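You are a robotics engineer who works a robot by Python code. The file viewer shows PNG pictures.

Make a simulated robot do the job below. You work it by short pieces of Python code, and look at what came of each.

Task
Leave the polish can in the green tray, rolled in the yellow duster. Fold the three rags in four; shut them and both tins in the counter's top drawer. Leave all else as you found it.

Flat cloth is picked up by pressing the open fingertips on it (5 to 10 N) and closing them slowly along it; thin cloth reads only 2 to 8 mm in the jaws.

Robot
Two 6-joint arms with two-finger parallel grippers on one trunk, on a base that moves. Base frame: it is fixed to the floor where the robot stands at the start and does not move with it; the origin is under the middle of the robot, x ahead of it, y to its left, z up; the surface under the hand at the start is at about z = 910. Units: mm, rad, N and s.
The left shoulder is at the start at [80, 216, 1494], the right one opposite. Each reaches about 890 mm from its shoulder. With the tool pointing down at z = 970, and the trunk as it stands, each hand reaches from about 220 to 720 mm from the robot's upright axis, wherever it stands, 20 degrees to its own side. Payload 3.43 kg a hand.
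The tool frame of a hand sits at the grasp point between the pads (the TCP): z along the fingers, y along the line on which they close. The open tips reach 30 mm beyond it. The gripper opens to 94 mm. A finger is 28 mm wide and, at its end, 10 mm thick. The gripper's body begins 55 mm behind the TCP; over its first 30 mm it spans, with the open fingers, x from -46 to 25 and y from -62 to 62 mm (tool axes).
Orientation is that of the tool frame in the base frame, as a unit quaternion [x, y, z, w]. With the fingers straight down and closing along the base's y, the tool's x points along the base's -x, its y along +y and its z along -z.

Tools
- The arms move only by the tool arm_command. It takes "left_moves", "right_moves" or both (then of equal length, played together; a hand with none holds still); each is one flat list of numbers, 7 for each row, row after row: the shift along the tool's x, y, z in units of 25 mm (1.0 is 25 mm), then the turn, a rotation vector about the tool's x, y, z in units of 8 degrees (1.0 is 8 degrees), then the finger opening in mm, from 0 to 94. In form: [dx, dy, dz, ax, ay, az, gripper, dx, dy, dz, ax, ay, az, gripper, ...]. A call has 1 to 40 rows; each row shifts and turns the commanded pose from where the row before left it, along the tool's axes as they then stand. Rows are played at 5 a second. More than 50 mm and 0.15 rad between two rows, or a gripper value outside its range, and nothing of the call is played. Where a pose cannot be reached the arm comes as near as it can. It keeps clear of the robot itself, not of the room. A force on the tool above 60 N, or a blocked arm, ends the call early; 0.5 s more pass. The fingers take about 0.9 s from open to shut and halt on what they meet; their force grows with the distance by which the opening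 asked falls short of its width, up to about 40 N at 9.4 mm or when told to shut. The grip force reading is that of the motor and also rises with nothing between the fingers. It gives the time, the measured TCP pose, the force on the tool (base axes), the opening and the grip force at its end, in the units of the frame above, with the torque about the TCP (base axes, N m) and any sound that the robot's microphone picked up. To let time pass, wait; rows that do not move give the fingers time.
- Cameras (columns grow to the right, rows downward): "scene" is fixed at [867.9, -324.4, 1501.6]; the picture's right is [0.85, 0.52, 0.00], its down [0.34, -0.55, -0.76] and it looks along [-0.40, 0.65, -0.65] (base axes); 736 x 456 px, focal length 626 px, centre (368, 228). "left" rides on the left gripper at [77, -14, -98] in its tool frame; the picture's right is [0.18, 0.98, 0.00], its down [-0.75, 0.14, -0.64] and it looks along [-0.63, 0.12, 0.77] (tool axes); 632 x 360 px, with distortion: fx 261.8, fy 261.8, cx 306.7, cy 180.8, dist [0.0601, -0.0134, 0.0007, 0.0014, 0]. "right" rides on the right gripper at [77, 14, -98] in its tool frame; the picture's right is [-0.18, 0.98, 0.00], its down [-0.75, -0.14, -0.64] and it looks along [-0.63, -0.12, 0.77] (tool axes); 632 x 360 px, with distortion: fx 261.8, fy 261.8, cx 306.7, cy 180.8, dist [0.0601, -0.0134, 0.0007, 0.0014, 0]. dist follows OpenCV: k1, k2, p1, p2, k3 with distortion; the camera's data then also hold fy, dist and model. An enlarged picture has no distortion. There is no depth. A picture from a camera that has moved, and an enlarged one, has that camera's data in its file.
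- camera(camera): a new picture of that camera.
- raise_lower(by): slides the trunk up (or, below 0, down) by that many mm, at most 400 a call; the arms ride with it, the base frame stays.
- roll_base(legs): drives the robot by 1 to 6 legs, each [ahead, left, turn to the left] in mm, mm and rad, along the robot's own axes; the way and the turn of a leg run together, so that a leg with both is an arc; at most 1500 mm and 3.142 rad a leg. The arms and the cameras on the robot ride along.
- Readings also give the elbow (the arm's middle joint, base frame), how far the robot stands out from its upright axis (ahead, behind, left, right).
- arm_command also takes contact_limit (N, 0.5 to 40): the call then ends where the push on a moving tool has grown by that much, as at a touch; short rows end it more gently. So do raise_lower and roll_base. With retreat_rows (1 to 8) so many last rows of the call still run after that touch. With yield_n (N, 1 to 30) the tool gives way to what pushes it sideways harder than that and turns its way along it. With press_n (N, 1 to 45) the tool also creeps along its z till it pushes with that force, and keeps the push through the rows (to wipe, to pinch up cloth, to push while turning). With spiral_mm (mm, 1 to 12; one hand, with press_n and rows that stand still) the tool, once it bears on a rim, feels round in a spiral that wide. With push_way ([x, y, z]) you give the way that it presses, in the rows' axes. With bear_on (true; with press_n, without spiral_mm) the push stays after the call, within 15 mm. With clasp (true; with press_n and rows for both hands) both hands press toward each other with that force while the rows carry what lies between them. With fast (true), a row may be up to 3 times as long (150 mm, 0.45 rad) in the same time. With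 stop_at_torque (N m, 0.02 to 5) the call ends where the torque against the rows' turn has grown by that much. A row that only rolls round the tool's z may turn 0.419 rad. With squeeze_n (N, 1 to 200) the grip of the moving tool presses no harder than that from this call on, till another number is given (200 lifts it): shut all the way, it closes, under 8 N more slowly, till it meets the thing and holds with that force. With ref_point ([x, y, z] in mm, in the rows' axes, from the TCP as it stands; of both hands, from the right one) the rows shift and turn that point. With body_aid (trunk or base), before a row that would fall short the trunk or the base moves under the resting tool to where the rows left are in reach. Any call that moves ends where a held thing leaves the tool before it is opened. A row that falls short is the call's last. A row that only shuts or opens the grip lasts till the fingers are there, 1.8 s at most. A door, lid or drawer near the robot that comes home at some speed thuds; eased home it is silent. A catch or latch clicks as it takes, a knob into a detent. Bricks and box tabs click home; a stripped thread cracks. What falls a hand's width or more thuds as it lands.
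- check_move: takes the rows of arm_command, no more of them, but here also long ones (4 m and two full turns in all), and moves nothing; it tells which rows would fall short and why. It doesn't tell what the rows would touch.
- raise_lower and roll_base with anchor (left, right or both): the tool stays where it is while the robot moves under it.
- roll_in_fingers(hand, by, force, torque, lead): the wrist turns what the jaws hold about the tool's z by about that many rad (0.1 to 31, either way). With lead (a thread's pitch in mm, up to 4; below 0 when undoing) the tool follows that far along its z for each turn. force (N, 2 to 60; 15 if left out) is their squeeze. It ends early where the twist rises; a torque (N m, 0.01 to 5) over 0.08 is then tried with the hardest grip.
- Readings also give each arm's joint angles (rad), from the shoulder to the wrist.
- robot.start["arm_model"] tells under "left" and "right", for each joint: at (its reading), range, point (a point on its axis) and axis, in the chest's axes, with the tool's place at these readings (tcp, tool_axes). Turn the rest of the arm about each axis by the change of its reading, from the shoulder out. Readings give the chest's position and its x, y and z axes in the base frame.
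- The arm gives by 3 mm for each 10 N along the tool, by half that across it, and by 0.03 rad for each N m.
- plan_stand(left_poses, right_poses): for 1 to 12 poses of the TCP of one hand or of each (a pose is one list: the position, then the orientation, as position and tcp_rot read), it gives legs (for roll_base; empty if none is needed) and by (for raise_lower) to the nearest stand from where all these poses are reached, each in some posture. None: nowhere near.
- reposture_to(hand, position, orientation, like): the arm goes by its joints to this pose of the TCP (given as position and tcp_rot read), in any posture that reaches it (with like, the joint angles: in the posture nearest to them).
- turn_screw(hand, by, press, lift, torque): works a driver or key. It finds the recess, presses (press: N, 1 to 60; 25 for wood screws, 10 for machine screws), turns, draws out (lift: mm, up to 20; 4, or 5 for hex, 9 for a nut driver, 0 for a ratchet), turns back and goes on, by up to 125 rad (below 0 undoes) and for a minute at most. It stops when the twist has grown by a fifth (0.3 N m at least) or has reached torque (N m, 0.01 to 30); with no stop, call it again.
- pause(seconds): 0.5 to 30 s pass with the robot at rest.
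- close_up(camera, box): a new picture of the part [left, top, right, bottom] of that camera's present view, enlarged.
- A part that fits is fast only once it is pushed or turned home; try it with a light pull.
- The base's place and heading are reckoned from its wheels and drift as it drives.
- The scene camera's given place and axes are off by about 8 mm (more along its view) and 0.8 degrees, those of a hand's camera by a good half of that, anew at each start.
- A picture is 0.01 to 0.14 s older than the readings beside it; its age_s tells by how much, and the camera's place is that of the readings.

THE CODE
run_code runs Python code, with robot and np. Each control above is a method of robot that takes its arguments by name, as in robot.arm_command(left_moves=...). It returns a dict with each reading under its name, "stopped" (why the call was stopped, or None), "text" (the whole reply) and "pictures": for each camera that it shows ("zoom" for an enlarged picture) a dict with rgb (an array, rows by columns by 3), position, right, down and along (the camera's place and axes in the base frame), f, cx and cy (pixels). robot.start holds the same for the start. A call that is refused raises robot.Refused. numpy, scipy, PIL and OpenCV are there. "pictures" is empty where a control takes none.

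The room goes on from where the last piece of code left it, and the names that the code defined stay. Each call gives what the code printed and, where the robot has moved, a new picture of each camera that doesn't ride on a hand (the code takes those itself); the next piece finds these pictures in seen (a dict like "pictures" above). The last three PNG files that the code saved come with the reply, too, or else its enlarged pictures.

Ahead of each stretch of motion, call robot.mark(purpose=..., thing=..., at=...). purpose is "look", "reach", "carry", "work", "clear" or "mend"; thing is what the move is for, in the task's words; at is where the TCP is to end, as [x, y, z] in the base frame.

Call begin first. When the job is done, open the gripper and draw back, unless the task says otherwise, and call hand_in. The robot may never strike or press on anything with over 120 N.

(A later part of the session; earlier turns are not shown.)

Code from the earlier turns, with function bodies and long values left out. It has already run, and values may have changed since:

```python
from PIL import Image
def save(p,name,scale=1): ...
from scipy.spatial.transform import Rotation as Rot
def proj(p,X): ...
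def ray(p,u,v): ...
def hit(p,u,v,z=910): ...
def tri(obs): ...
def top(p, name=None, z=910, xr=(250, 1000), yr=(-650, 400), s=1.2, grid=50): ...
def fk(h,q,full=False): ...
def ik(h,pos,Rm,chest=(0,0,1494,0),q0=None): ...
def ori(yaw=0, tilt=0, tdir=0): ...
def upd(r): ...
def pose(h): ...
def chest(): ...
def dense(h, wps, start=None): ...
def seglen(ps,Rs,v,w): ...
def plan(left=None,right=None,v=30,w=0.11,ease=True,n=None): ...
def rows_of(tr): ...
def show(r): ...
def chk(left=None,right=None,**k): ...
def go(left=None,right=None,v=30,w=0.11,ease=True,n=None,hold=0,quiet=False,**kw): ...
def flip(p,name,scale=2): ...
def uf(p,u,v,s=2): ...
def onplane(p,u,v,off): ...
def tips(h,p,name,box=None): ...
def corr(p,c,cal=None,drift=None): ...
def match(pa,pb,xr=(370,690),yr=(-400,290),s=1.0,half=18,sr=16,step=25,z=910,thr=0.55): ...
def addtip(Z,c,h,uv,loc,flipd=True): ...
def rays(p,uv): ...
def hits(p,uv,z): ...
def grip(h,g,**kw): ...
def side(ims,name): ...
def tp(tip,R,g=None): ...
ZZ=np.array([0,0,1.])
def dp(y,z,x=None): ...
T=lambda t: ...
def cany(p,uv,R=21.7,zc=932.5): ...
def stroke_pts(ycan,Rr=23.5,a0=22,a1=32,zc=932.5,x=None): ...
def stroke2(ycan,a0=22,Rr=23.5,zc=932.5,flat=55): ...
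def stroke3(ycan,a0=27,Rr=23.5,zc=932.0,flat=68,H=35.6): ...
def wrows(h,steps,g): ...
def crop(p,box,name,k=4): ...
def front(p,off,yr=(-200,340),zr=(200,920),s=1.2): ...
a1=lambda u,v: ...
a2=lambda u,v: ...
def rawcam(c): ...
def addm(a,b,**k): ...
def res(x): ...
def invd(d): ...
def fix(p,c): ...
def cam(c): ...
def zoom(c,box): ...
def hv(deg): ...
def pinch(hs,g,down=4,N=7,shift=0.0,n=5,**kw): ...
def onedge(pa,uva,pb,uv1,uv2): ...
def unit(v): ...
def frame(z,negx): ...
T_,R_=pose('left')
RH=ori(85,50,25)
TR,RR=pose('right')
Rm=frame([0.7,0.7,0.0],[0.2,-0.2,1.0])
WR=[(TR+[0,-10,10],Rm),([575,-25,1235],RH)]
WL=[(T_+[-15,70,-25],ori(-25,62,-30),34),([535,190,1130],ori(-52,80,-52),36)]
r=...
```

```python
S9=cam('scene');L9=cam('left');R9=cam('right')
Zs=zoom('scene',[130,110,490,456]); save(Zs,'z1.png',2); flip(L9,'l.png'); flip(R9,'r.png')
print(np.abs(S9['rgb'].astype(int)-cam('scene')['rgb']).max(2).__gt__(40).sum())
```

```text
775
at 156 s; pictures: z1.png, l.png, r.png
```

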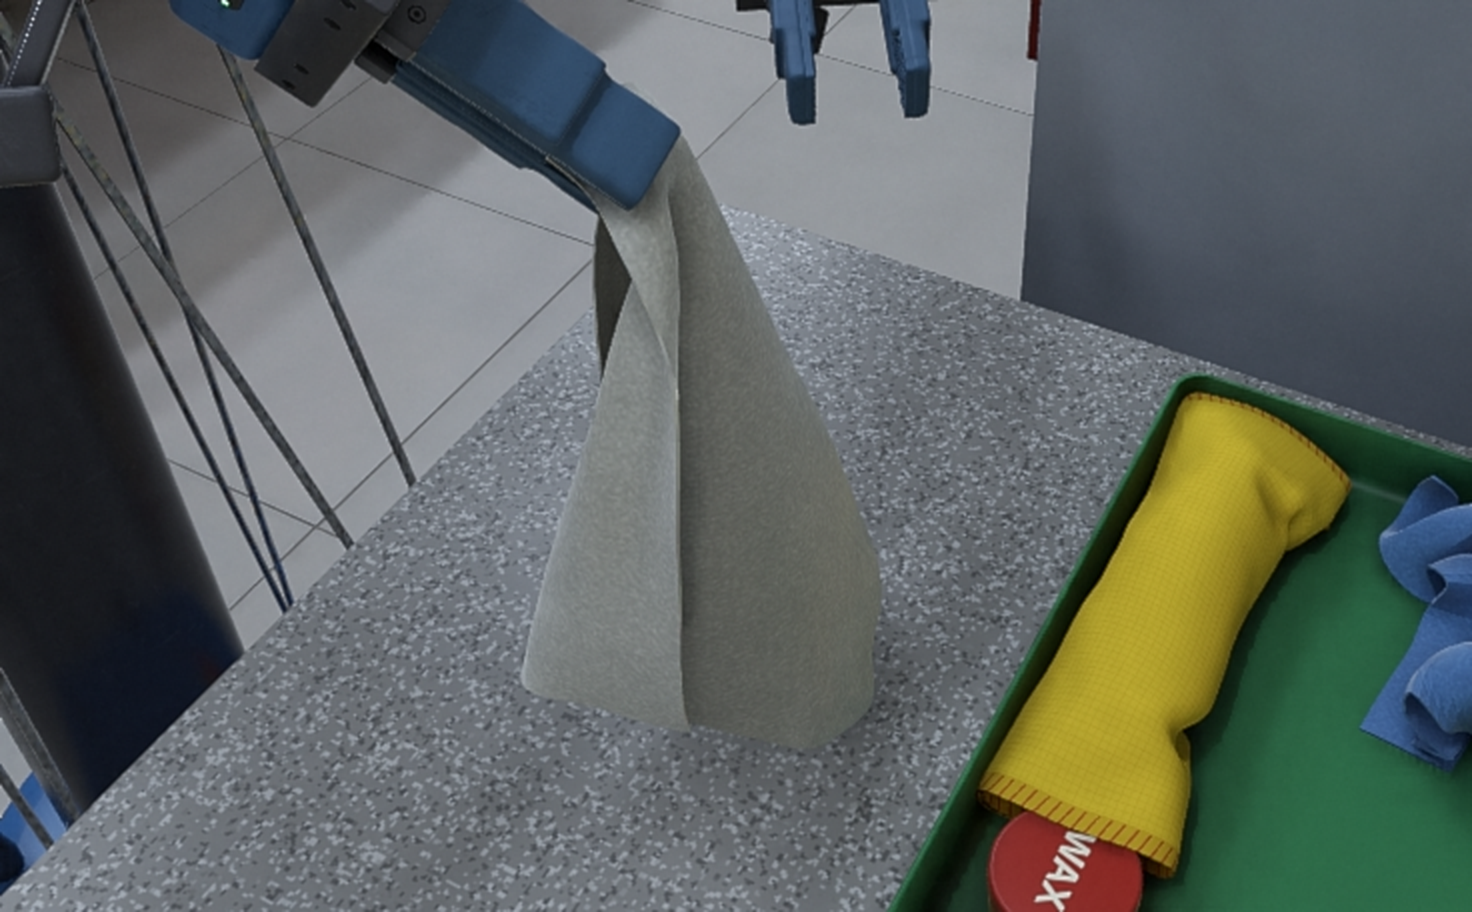

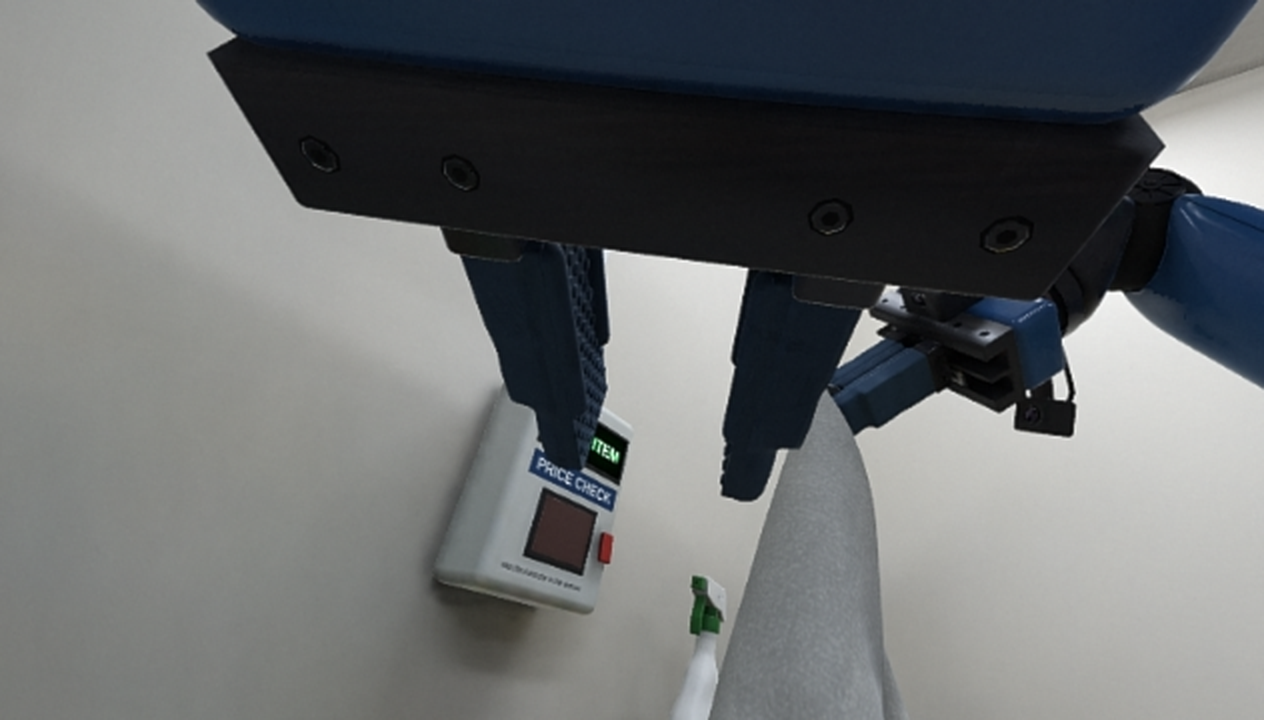

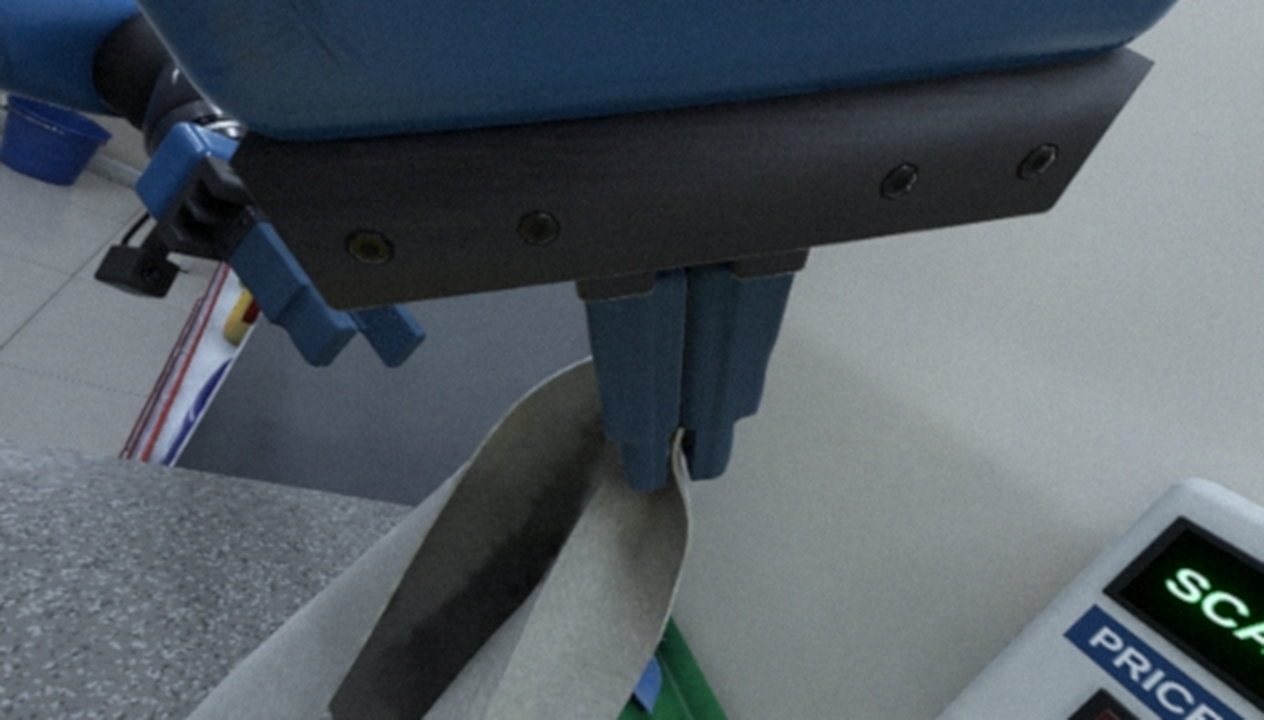

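```python
r=upd(robot.pause(seconds=8))
ims=[]
for i in range(4):
    z=zoom('scene',[200,130,420,456]); im=Image.fromarray(z['rgb']); ims.append(im.crop((190,0,560,456))); 
side(ims,'t.png'); print(r['right_opening'])
```

```text
5.3
at 167 s; pictures: scene, t.png
```

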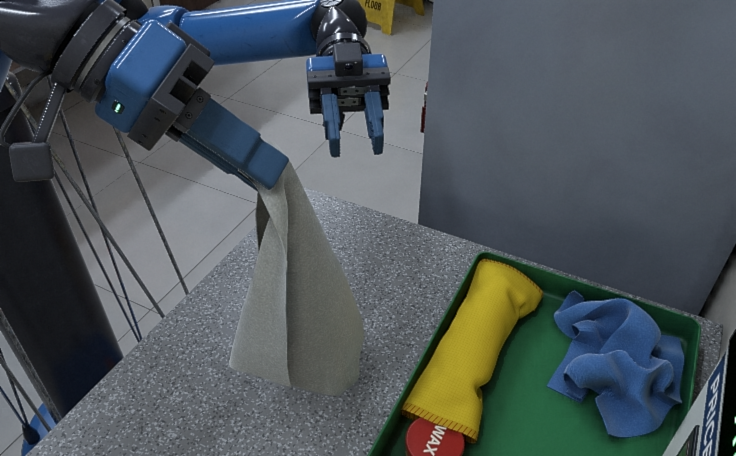

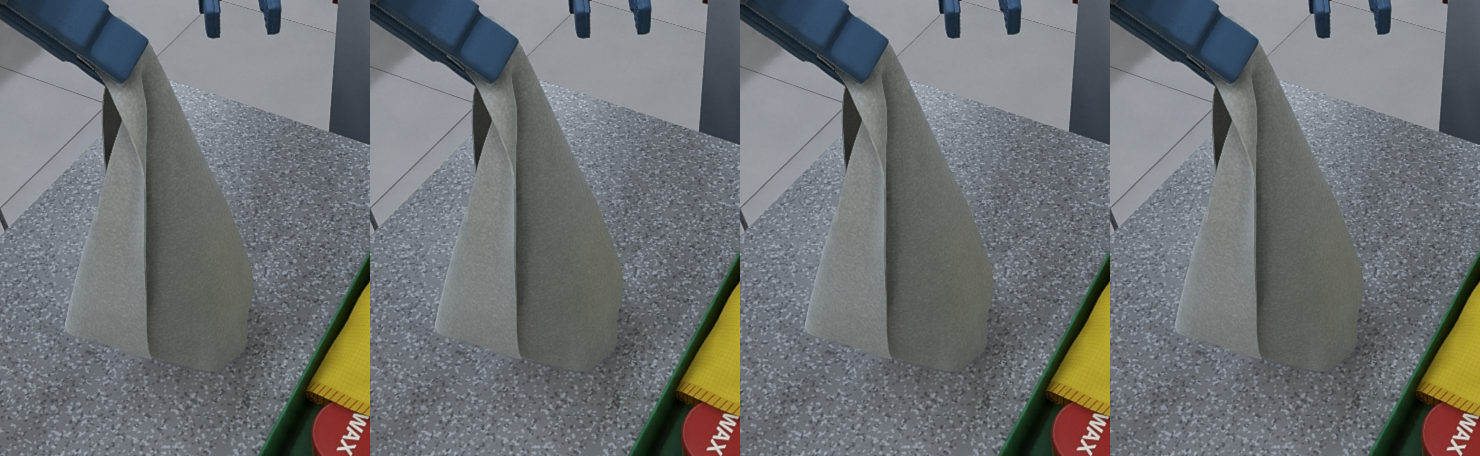

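```python
WL=[([500,125,1050],ori(-55,70,-55),36)]
r=chk(WL)
if 'every row' in r['text']:
    robot.mark(purpose='reach',thing='grey rag',at=[500,125,1050])
    r=go(WL)
    S9=cam('scene');L9=cam('left');R9=cam('right')
    flip(L9,'l.png'); Zs=zoom('scene',[130,110,490,456]); save(Zs,'z1.png',2)
```

```text
6 rows: every row is in reach
left miss [ 0.1  0.  -0.3] ang 0.2
t 168.6 stopped: None chest [91.2, 35.8, 1503.7]
  left [500.1, 125.0, 1049.7] z [0.54, -0.77, -0.34] y [0.82, 0.57, 0.0] F [1.9, 2.0, 2.6] open 35.9 gf 0.1
  right [574.2, -24.8, 1234.6] z [0.7, 0.33, -0.64] y [-0.71, 0.22, -0.67] F [4.0, -1.0, -1.5] open 5.3 gf 39.9
   left joints allow a turn about the tool's z of [1.571, -4.363]
at 169 s; pictures: scene, l.png, z1.png
```

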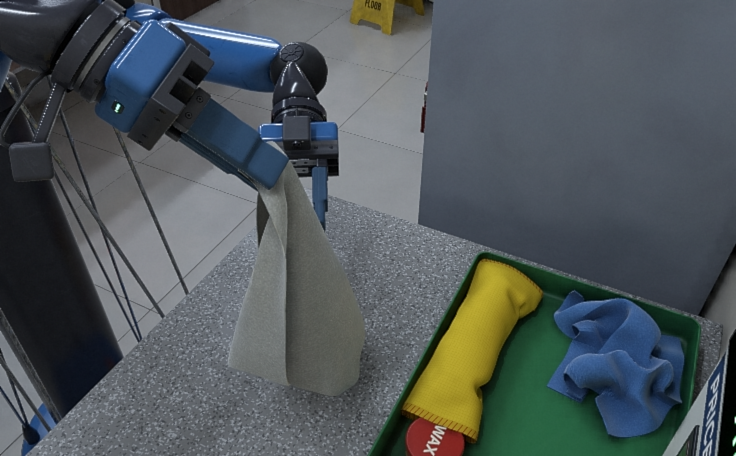

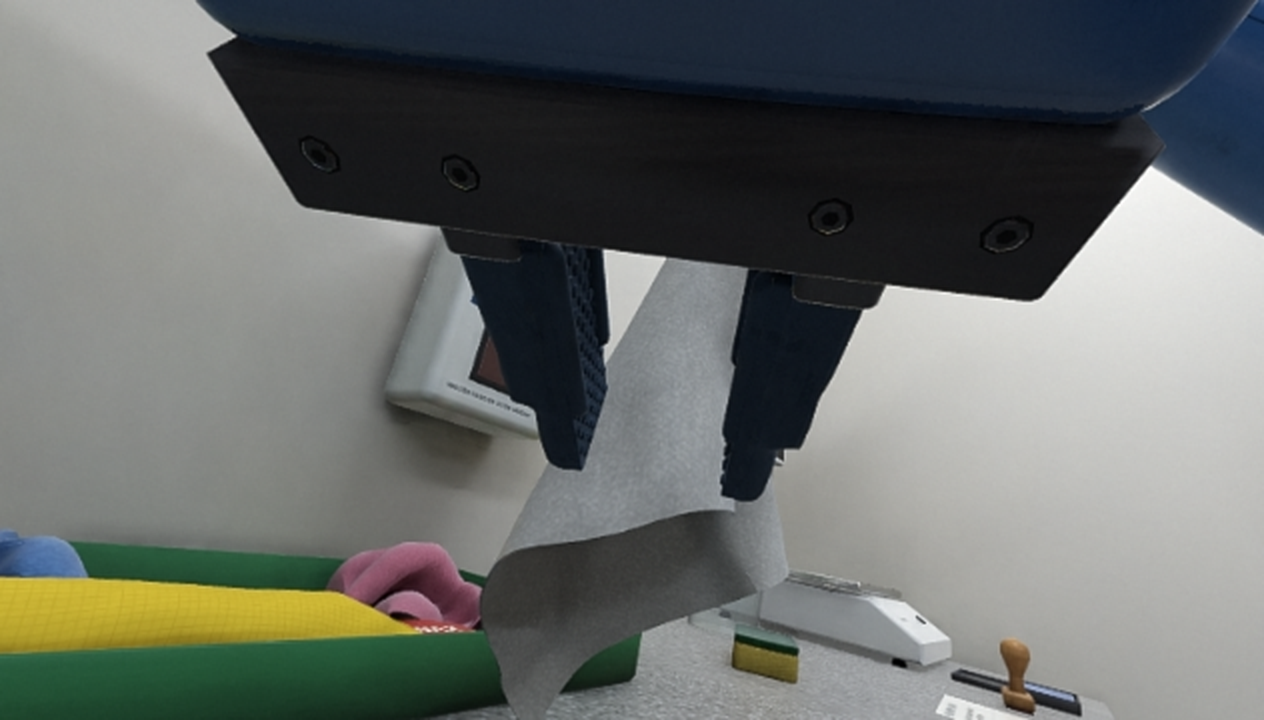

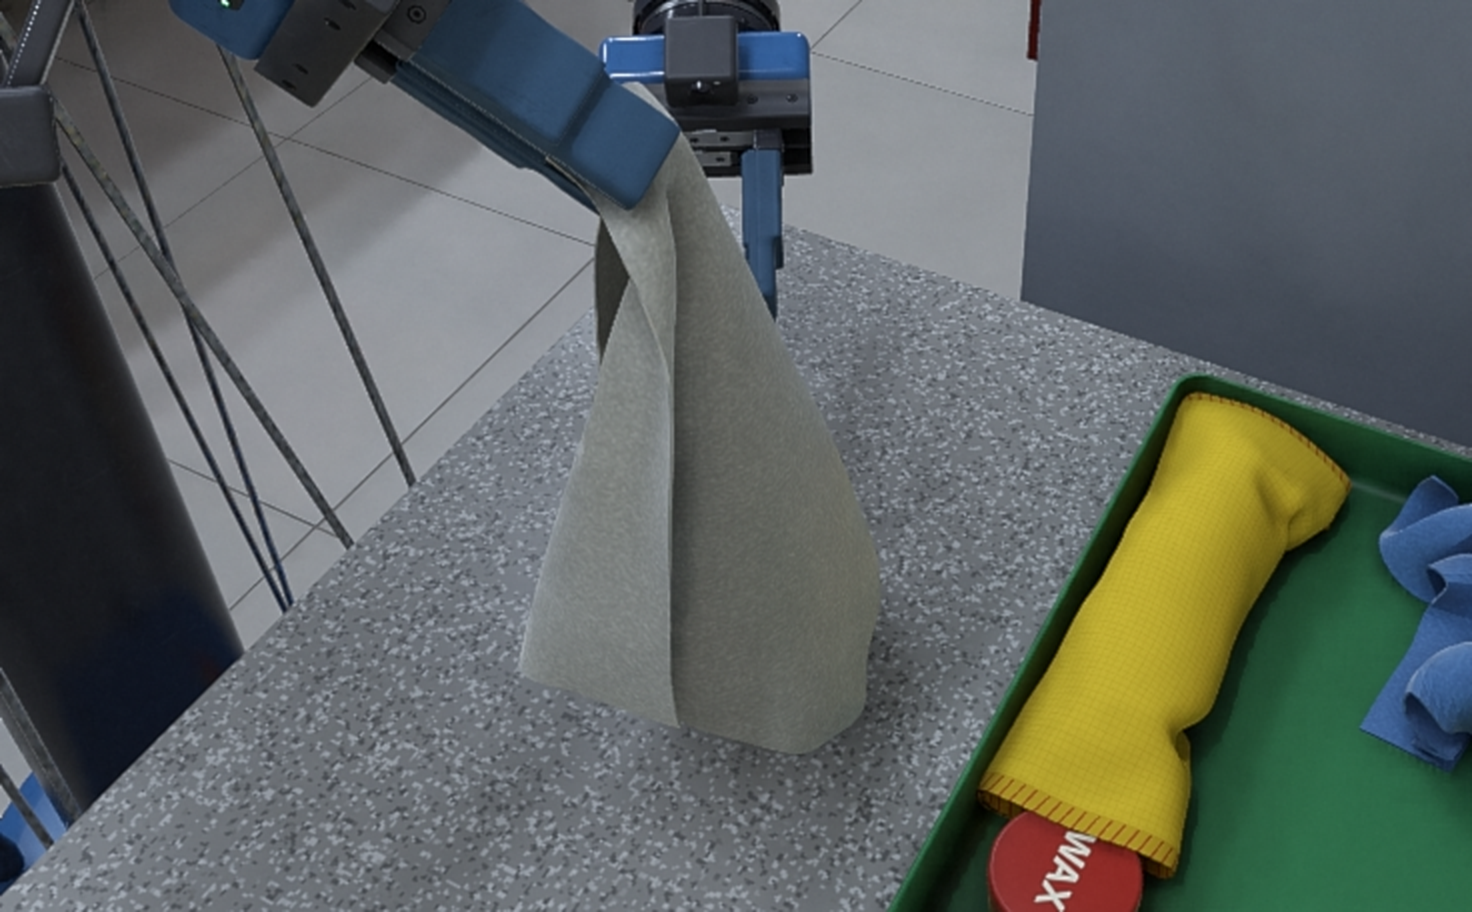

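```python
Zl=zoom('left',[215,0,415,150]); flip(Zl,'z1.png')
Zr=zoom('right',[380,0,580,130]); flip(Zr,'z2.png')
print(tri([uf(L9,735,511),uf(R9,330,712)]))
```

```text
(array([ 561. ,   11.3, 1043.6]), [20.257095030243143, 20.25709503024296])
at 169 s; pictures: z1.png, z2.png
```

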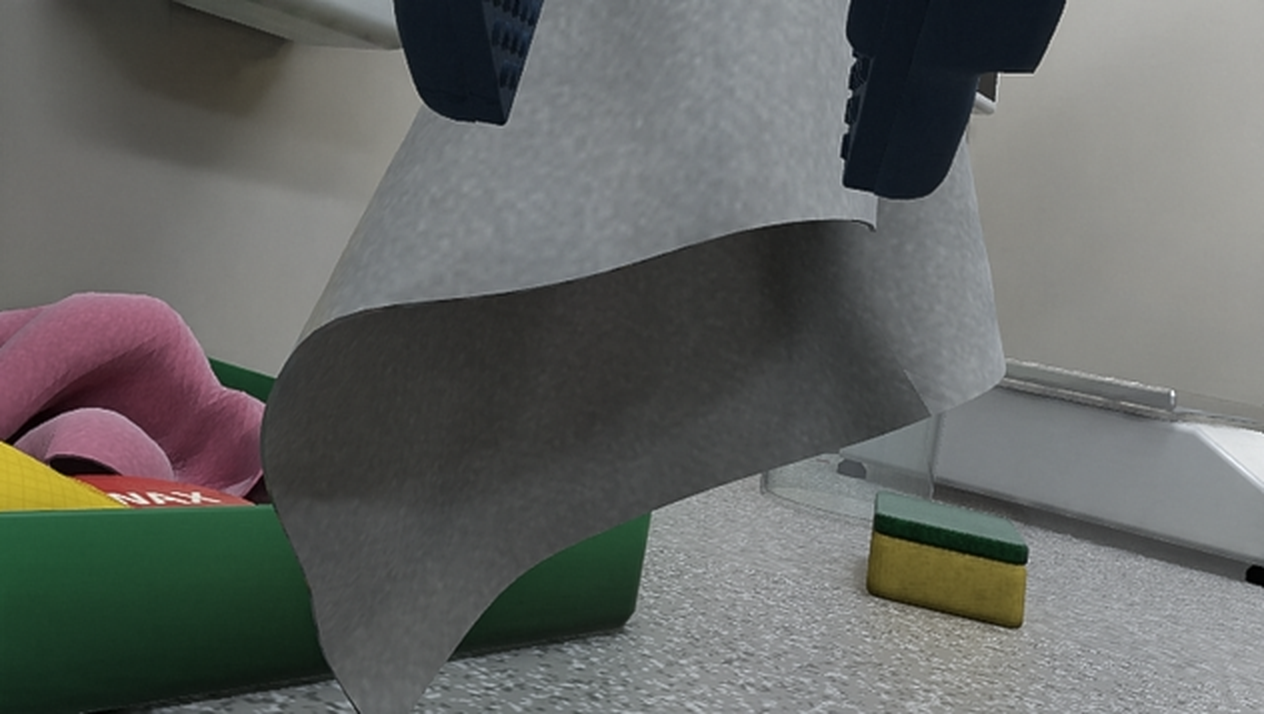

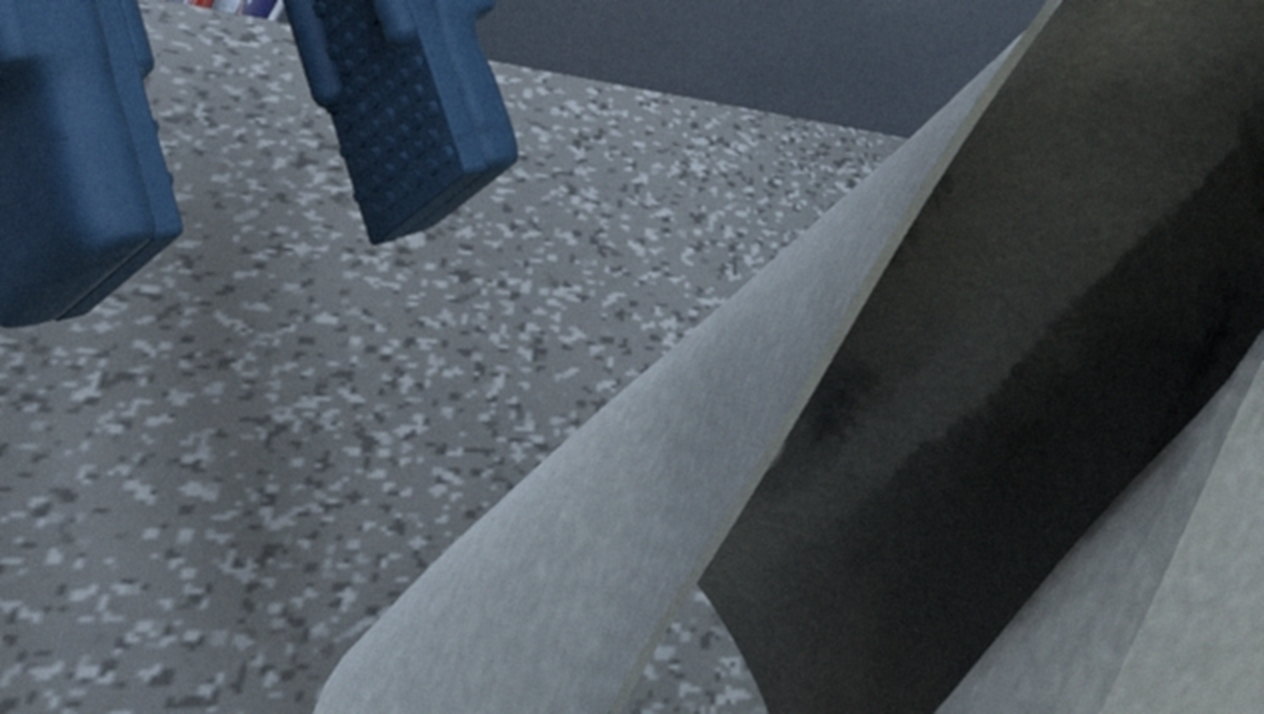

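```python
eR=(uf(Zr,780,450)[1:],uf(Zr,615,712)[1:])
C2=onedge(Zl,uf(Zl,875,230)[1:],Zr,*eR); print('C2',C2)
TR,RR=pose('right'); G0=TR+RR@[11,0,5]; print('grasp',G0,np.linalg.norm(C2-G0))
print('in scene',proj(Zs,C2)*2)
# epipolar check for the hem bulge
for a in [(350,315),(300,345),(265,430)]:
    for b in [(345,655),(320,700)]: print(a,b,tri([uf(Zl,*a),uf(Zr,*b)]))
print('K?',tri([(Zs,678/2,726/2),uf(Zl,1004,372)]),tri([(Zs,522/2,672/2),uf(Zl,1004,372)]))
print('bottom',ray(*uf(Zl,385,750)),Zl['position'])
```

```text
C2 [ 554.2   -9.4 1031.2]
grasp [ 578.5  -33.3 1227.2] 198.95509932312316
in scene [[617.6 531.4]]
(350, 315) (345, 655) (array([559.1,  87.3, 992.1]), [18.18577303291686, 18.18577303291671])
(350, 315) (320, 700) (array([559.6,  83.7, 990.7]), [20.983177932664987, 20.983177932665196])
(300, 345) (345, 655) (array([560.5,  92.1, 987. ]), [19.09576474278094, 19.09576474278099])
(300, 345) (320, 700) (array([561.1,  88.4, 985.5]), [21.96430183098313, 21.96430183098312])
(265, 430) (345, 655) (array([561.2,  95.9, 978. ]), [16.812702510288656, 16.81270251028862])
(265, 430) (320, 700) (array([561.7,  92.2, 976.3]), [19.72701249552854, 19.727012495528474])
K? (array([ 582. ,  -61.6, 1002.8]), [30.621565286967595, 30.62156528696759]) (array([ 552.5,  -67.5, 1009.6]), [0.5866844153950012, 0.5866844153950019])
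bottom [ 0.7 -0.7 -0.3] [ 422.6  215.9 1012.3]
at 169 s; pictures: none, as the robot has not moved
```

```python
def rz(d): return Rot.from_euler('z',d,degrees=True).as_matrix()
G1=np.array([600,-15,1245.]); RH=rz(-50)@RR
C2p=G1+rz(-50)@(C2-G0); print(C2p)
RL=ori(-8,70,-8)
WR=[(G1-RH@[11,0,5],RH)]; WL=[tp(C2p-RL[:,2]*70+ZZ*8+[0,6,0],RL,26)]
r=chk(WL,WR,w=0.07)
if 'every row' in r['text']:
    robot.mark(purpose='reach',thing='grey rag',at=list(map(float,WL[-1][0])))
    r=go(WL,WR,w=0.07)
    r=upd(robot.pause(seconds=8))
    L9=cam('left');R9=cam('right')
    flip(L9,'l.png'); flip(R9,'r.png'); Zs=zoom('scene',[130,110,490,456]); save(Zs,'z1.png',2)
```

```text
[ 602.7   19.1 1049. ]
14 rows: every row is in reach
left miss [-0.3  0.4  0.4] ang 0.1
right miss [-0.5 -0.3  0.1] ang 0.2
t 171.8 stopped: None chest [91.3, 35.8, 1503.7]
  left [509.3, 38.5, 1091.6] z [0.93, -0.13, -0.34] y [0.14, 0.99, -0.0] F [0.2, 1.4, 0.6] open 26.9 gf 0.0
  right [603.2, -6.5, 1252.5] z [0.7, -0.33, -0.64] y [-0.29, 0.68, -0.67] F [-0.3, 0.6, 0.3] open 5.3 gf 40.1
   left joints allow a turn about the tool's z of [4.014, -1.92]
   right joints allow a turn about the tool's z of [3.316, -2.618]
at 180 s; pictures: scene, l.png, r.png, z1.png
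```

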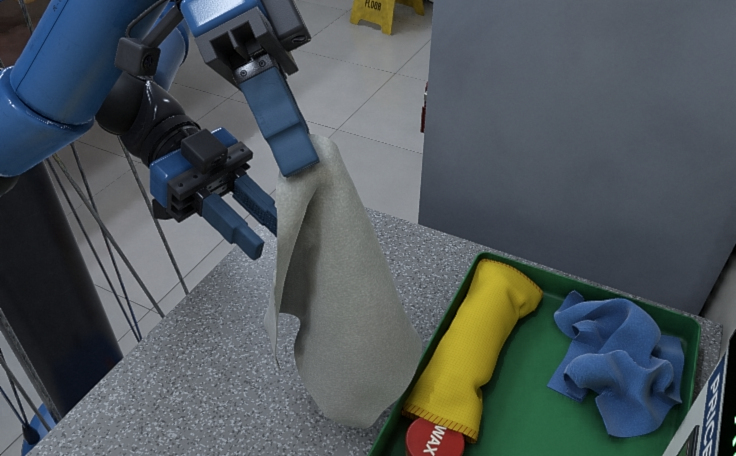

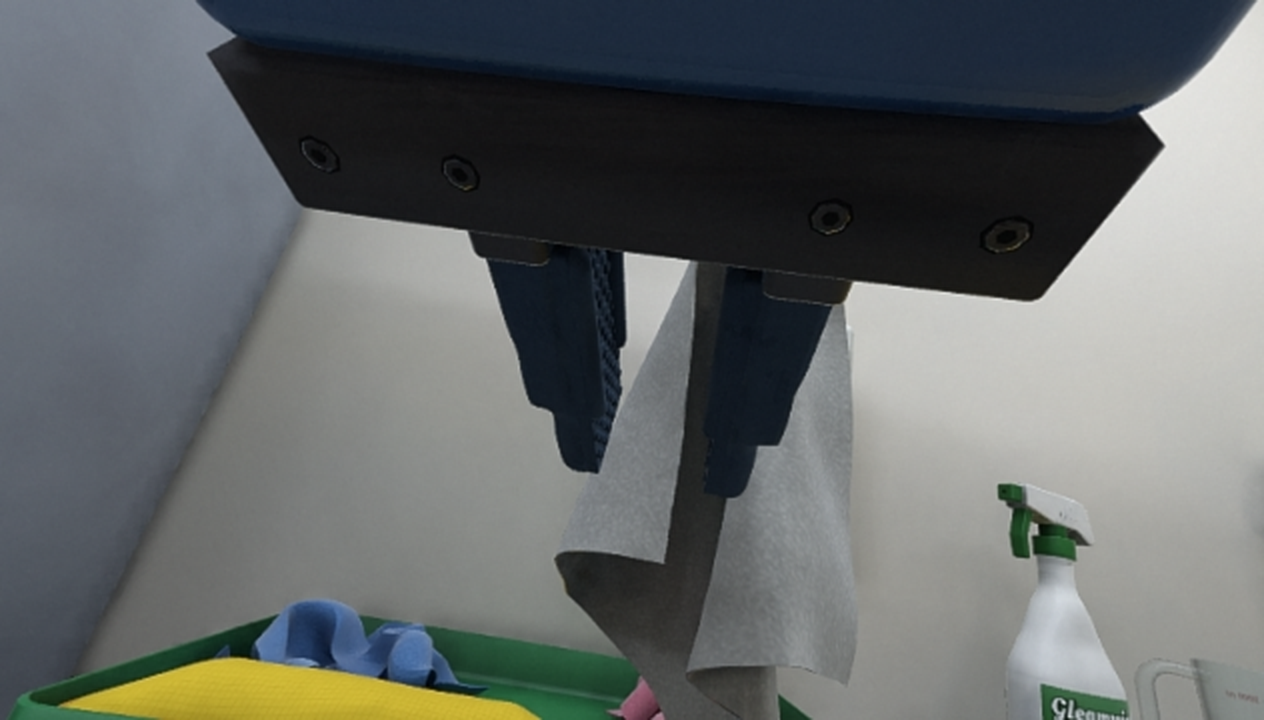

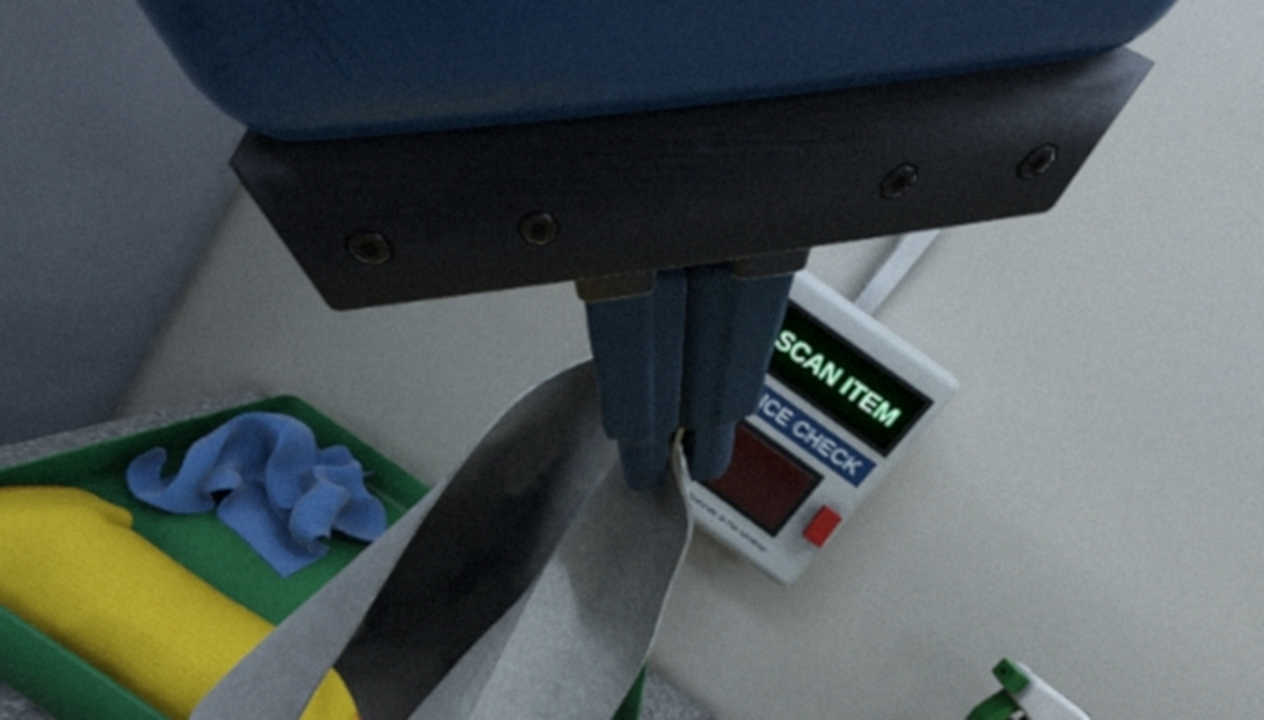

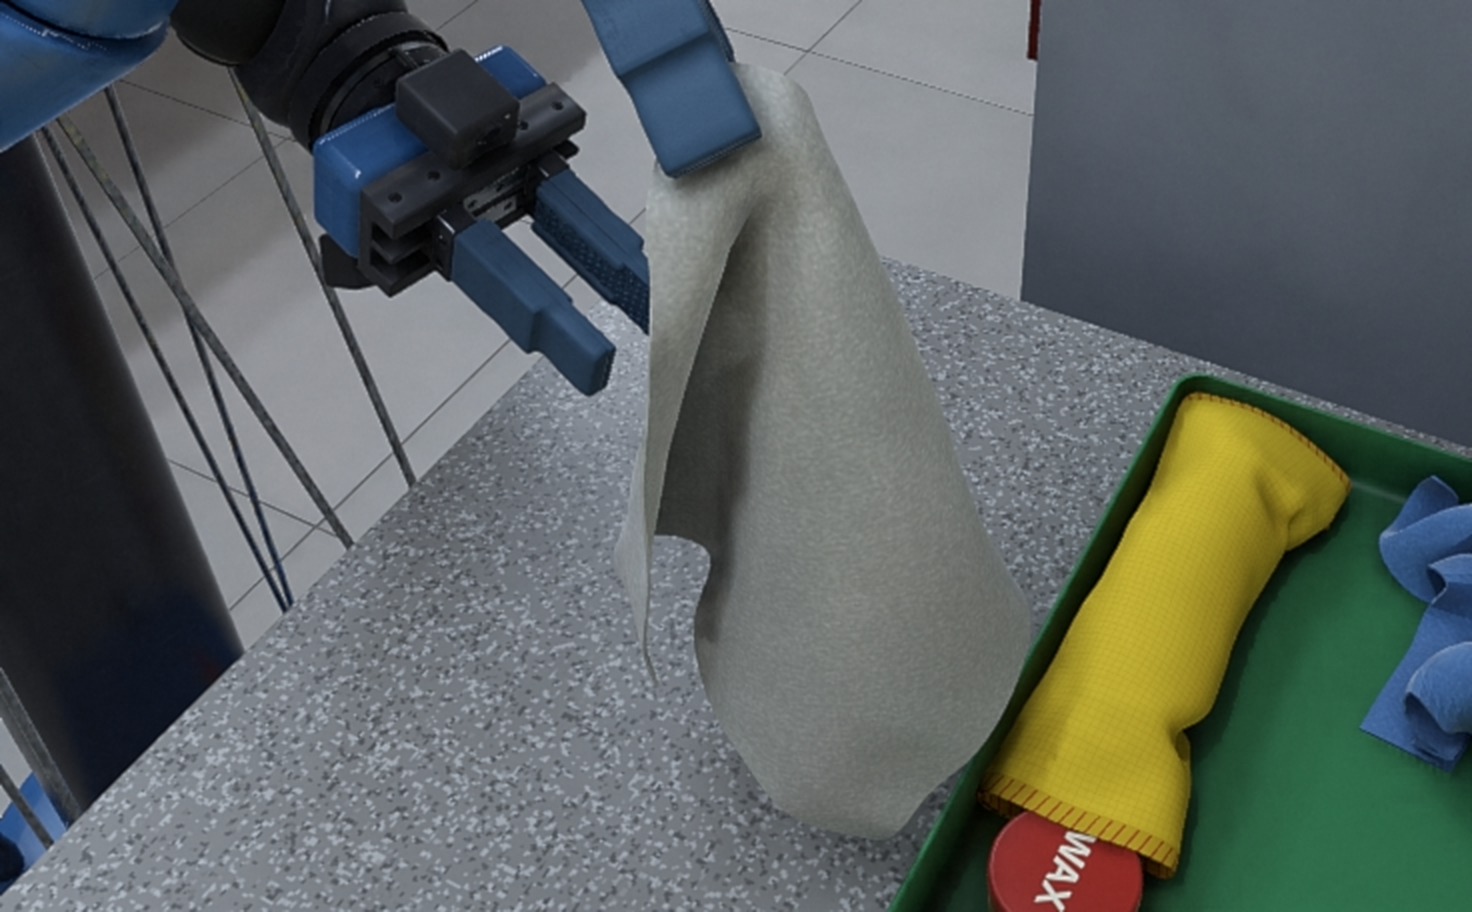

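```python
L9=cam('left');R9=cam('right'); flip(L9,'l.png')
Zl2=zoom('left',[250,40,370,130]); flip(Zl2,'z1.png')
Zr2=zoom('right',[380,0,580,130]); flip(Zr2,'z2.png')
```

```text
at 180 s; pictures: l.png, z1.png, z2.png
```

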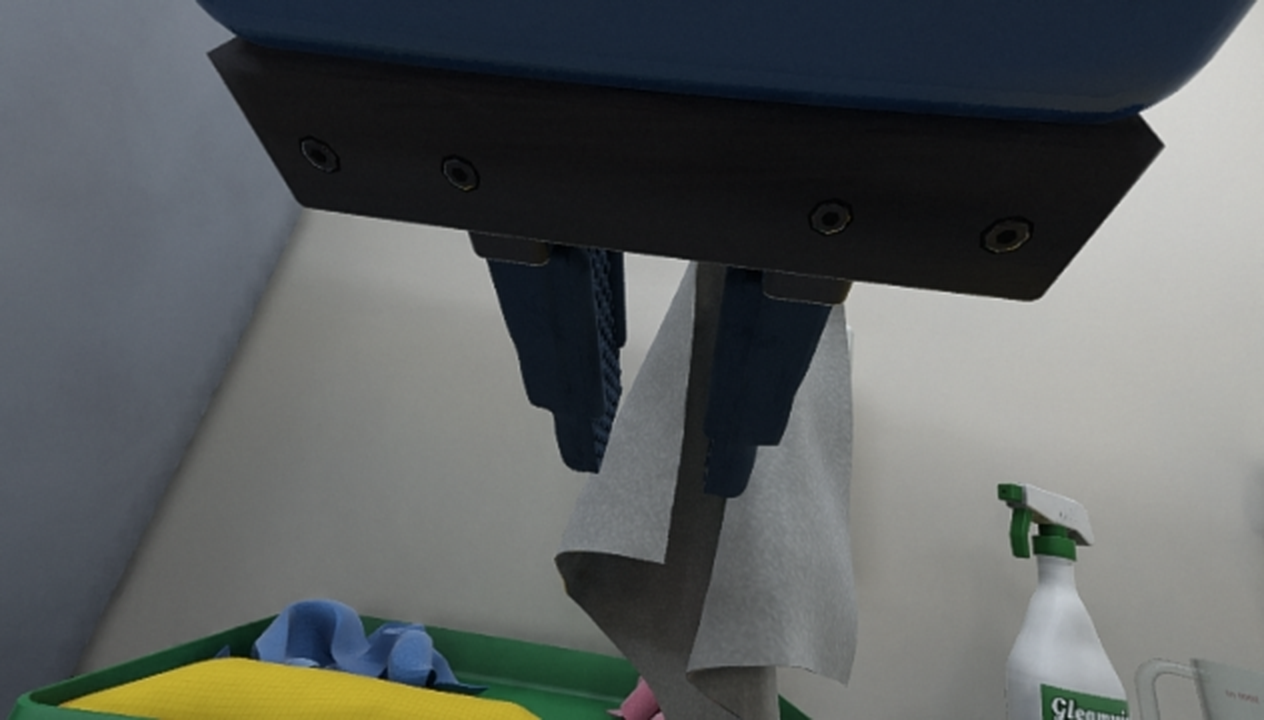

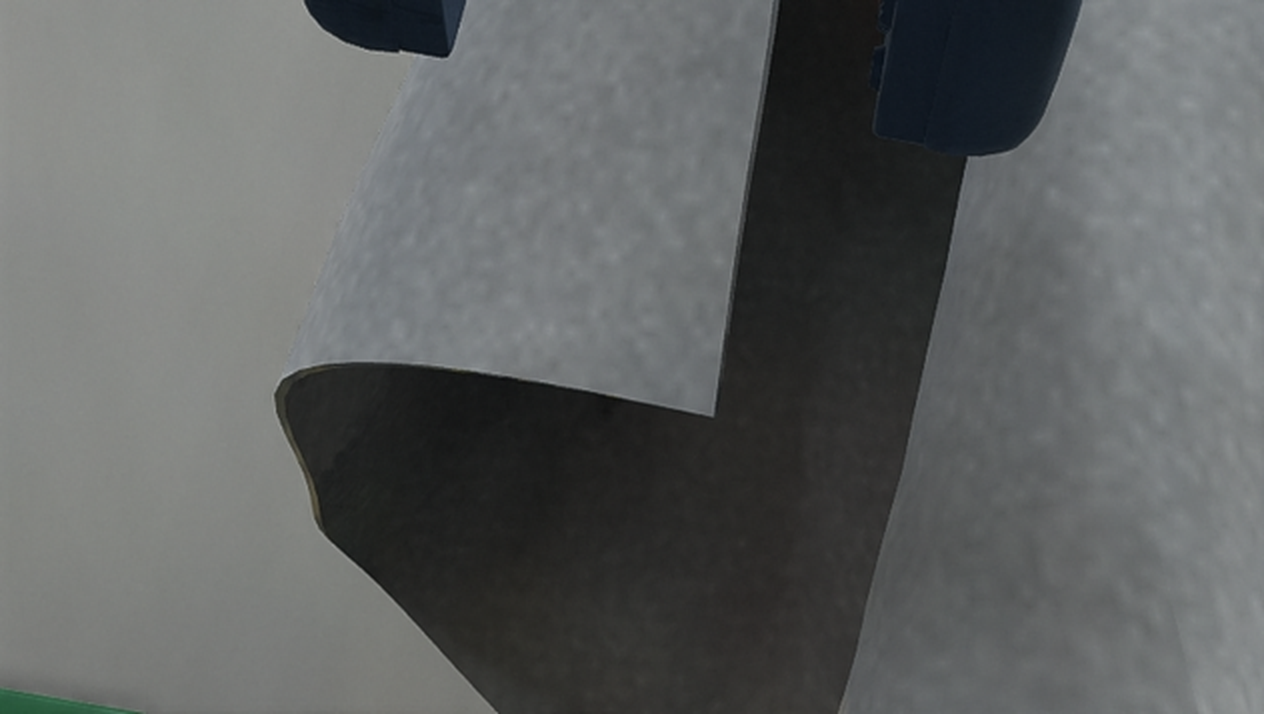

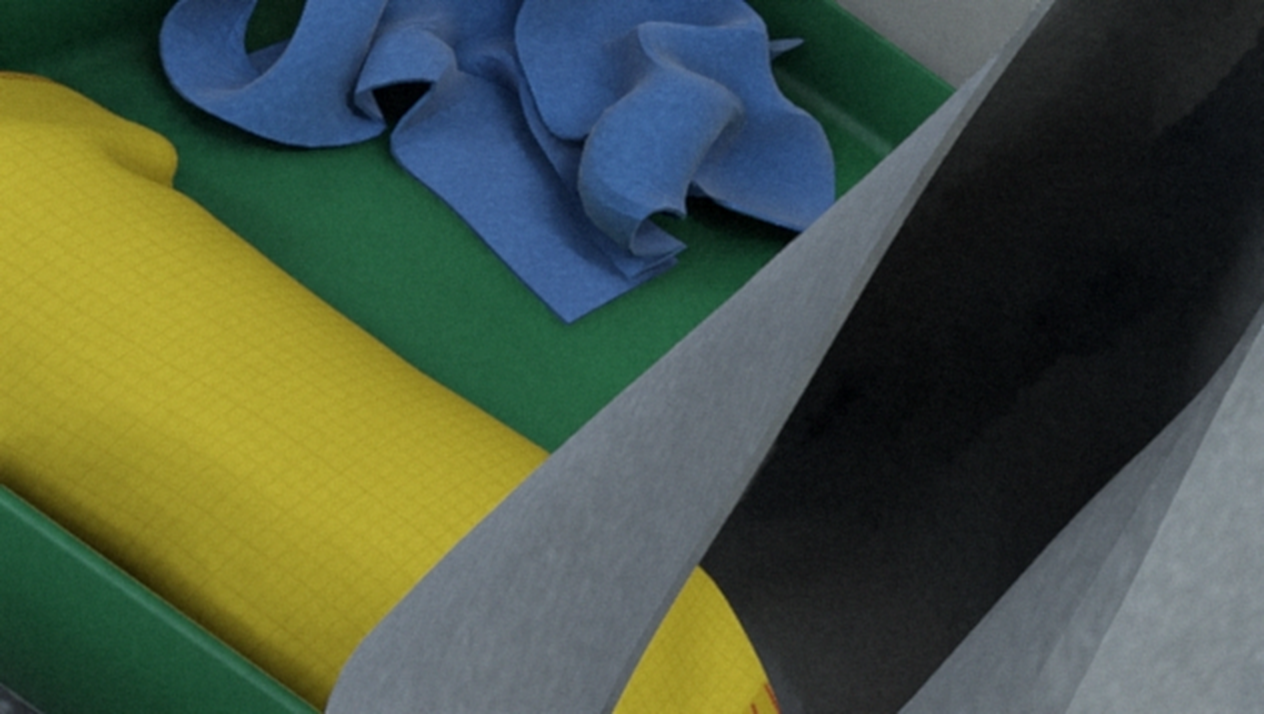

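```python
C2n=onedge(Zl2,uf(Zl2,714,416)[1:],Zr2,uf(Zr2,780,445)[1:],uf(Zr2,612,710)[1:]); print(C2n)
Zo=dict(Zl); Zo['position']=G1+rz(-50)@(Zl['position']-G0)
for k in ('right','down','along'): Zo[k]=rz(-50)@Zl[k]
print(tri([uf(Zo,875,230),uf(Zl2,714,416)]))
for a in [(560,388),(420,366),(320,368),(280,390)]:
    best=min(((tri([uf(Zo,*b),uf(Zl2,*a)]),b) for b in [(866,222),(840,220),(800,224),(750,232),(700,244),(650,258),(600,272),(550,286),(500,294)]),key=lambda t:t[0][1][0]); print(a,best)
print(Zl2['position'])
```

```text
[ 606.2   19.6 1048.4]
(array([ 603. ,   19.9, 1048.7]), [0.2193148507283055, 0.21931485072803664])
(560, 388) ((array([ 614.9,   34.1, 1048.2]), [0.1668226199213777, 0.16682261992116204]), (840, 220))
(420, 366) ((array([ 619.5,   48.3, 1047.3]), [0.09250313261214686, 0.09250313261276273]), (840, 220))
(320, 368) ((array([ 629.5,   58.7, 1044.8]), [0.2519874668202103, 0.25198746682062656]), (800, 224))
(280, 390) ((array([ 638.5,   63. , 1041.7]), [0.08586453961209235, 0.08586453961265567]), (750, 232))
[ 390.1   44.1 1054.3]
at 180 s; pictures: none, as the robot has not moved
```

```python
C2=np.array([604.3,19.8,1048.6]); RL=ori(22,82,22)
TG=C2+RL[:,2]*18-RL[:,0]*11+RL[:,1]*7
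WL=[tp(TG-RL[:,2]*42,RL,40),tp(TG,RL,40)]
r=chk(WL,v=15)
if 'every row' in r['text']:
    robot.mark(purpose='reach',thing='grey rag',at=list(map(float,WL[-1][0])))
    r=go(WL,v=15)
    flip(zoom('left',[220,60,400,180]),'z1.png')
    save(zoom('scene',[130,110,490,456]),'z2.png',2)
```

```text
10 rows: left hand would fall short: row 6, 7, 8, 9 (row 6: the arm would meet the robot's body; short by 4.0 mm and 0.035 rad; another posture of the arm reaches the last pose; with body_aid the robot looks for a place from which the rows are in reach)
at 180 s; pictures: scene
```

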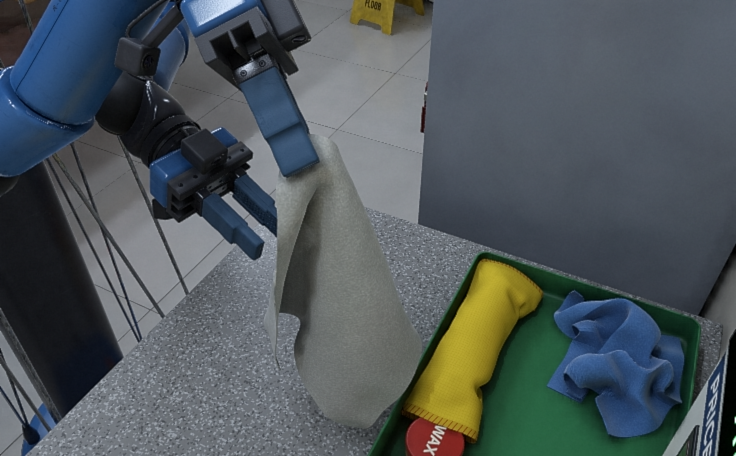

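```python
for hd,ti in [(18,78),(15,80),(12,80)]:
    RL=ori(hd,ti,hd); TG=C2+RL[:,2]*17-RL[:,0]*11+RL[:,1]*9
    WL=[tp(TG-RL[:,2]*38,RL,46),tp(TG,RL,46)]
    r=chk(WL,v=15)
```

```text
9 rows: every row is in reach
9 rows: every row is in reach
8 rows: every row is in reach
at 180 s; pictures: scene
```

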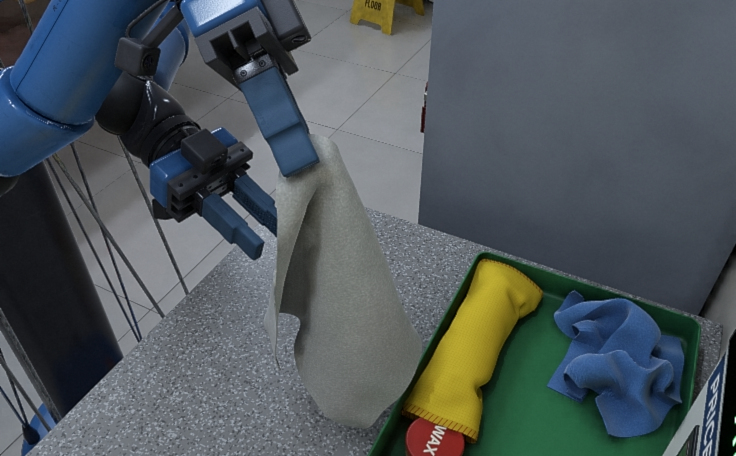

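```python
RL=ori(18,78,18); TG=C2+RL[:,2]*17-RL[:,0]*12+RL[:,1]*9
WL=[tp(TG-RL[:,2]*38,RL,44),tp(TG,RL,44)]
robot.mark(purpose='reach',thing='grey rag',at=list(map(float,WL[-1][0])))
r=go(WL,v=15)
flip(zoom('left',[220,60,400,180]),'z1.png')
save(zoom('scene',[130,110,490,456]),'z2.png',2)
```

```text
left miss [ 0.7 -0.  -0.6] ang 0.2
t 182.0 stopped: None chest [91.4, 35.7, 1503.7]
  left [592.5, 25.2, 1062.4] z [0.93, 0.3, -0.21] y [-0.31, 0.95, -0.0] F [-0.8, 0.0, 0.8] open 45.1 gf 0.1
  right [603.6, -6.5, 1252.1] z [0.7, -0.33, -0.64] y [-0.29, 0.68, -0.67] F [1.4, -1.2, 1.0] open 5.3 gf 39.6
   left joints allow a turn about the tool's z of [4.363, -1.396]
at 182 s; pictures: scene, z1.png, z2.png
```

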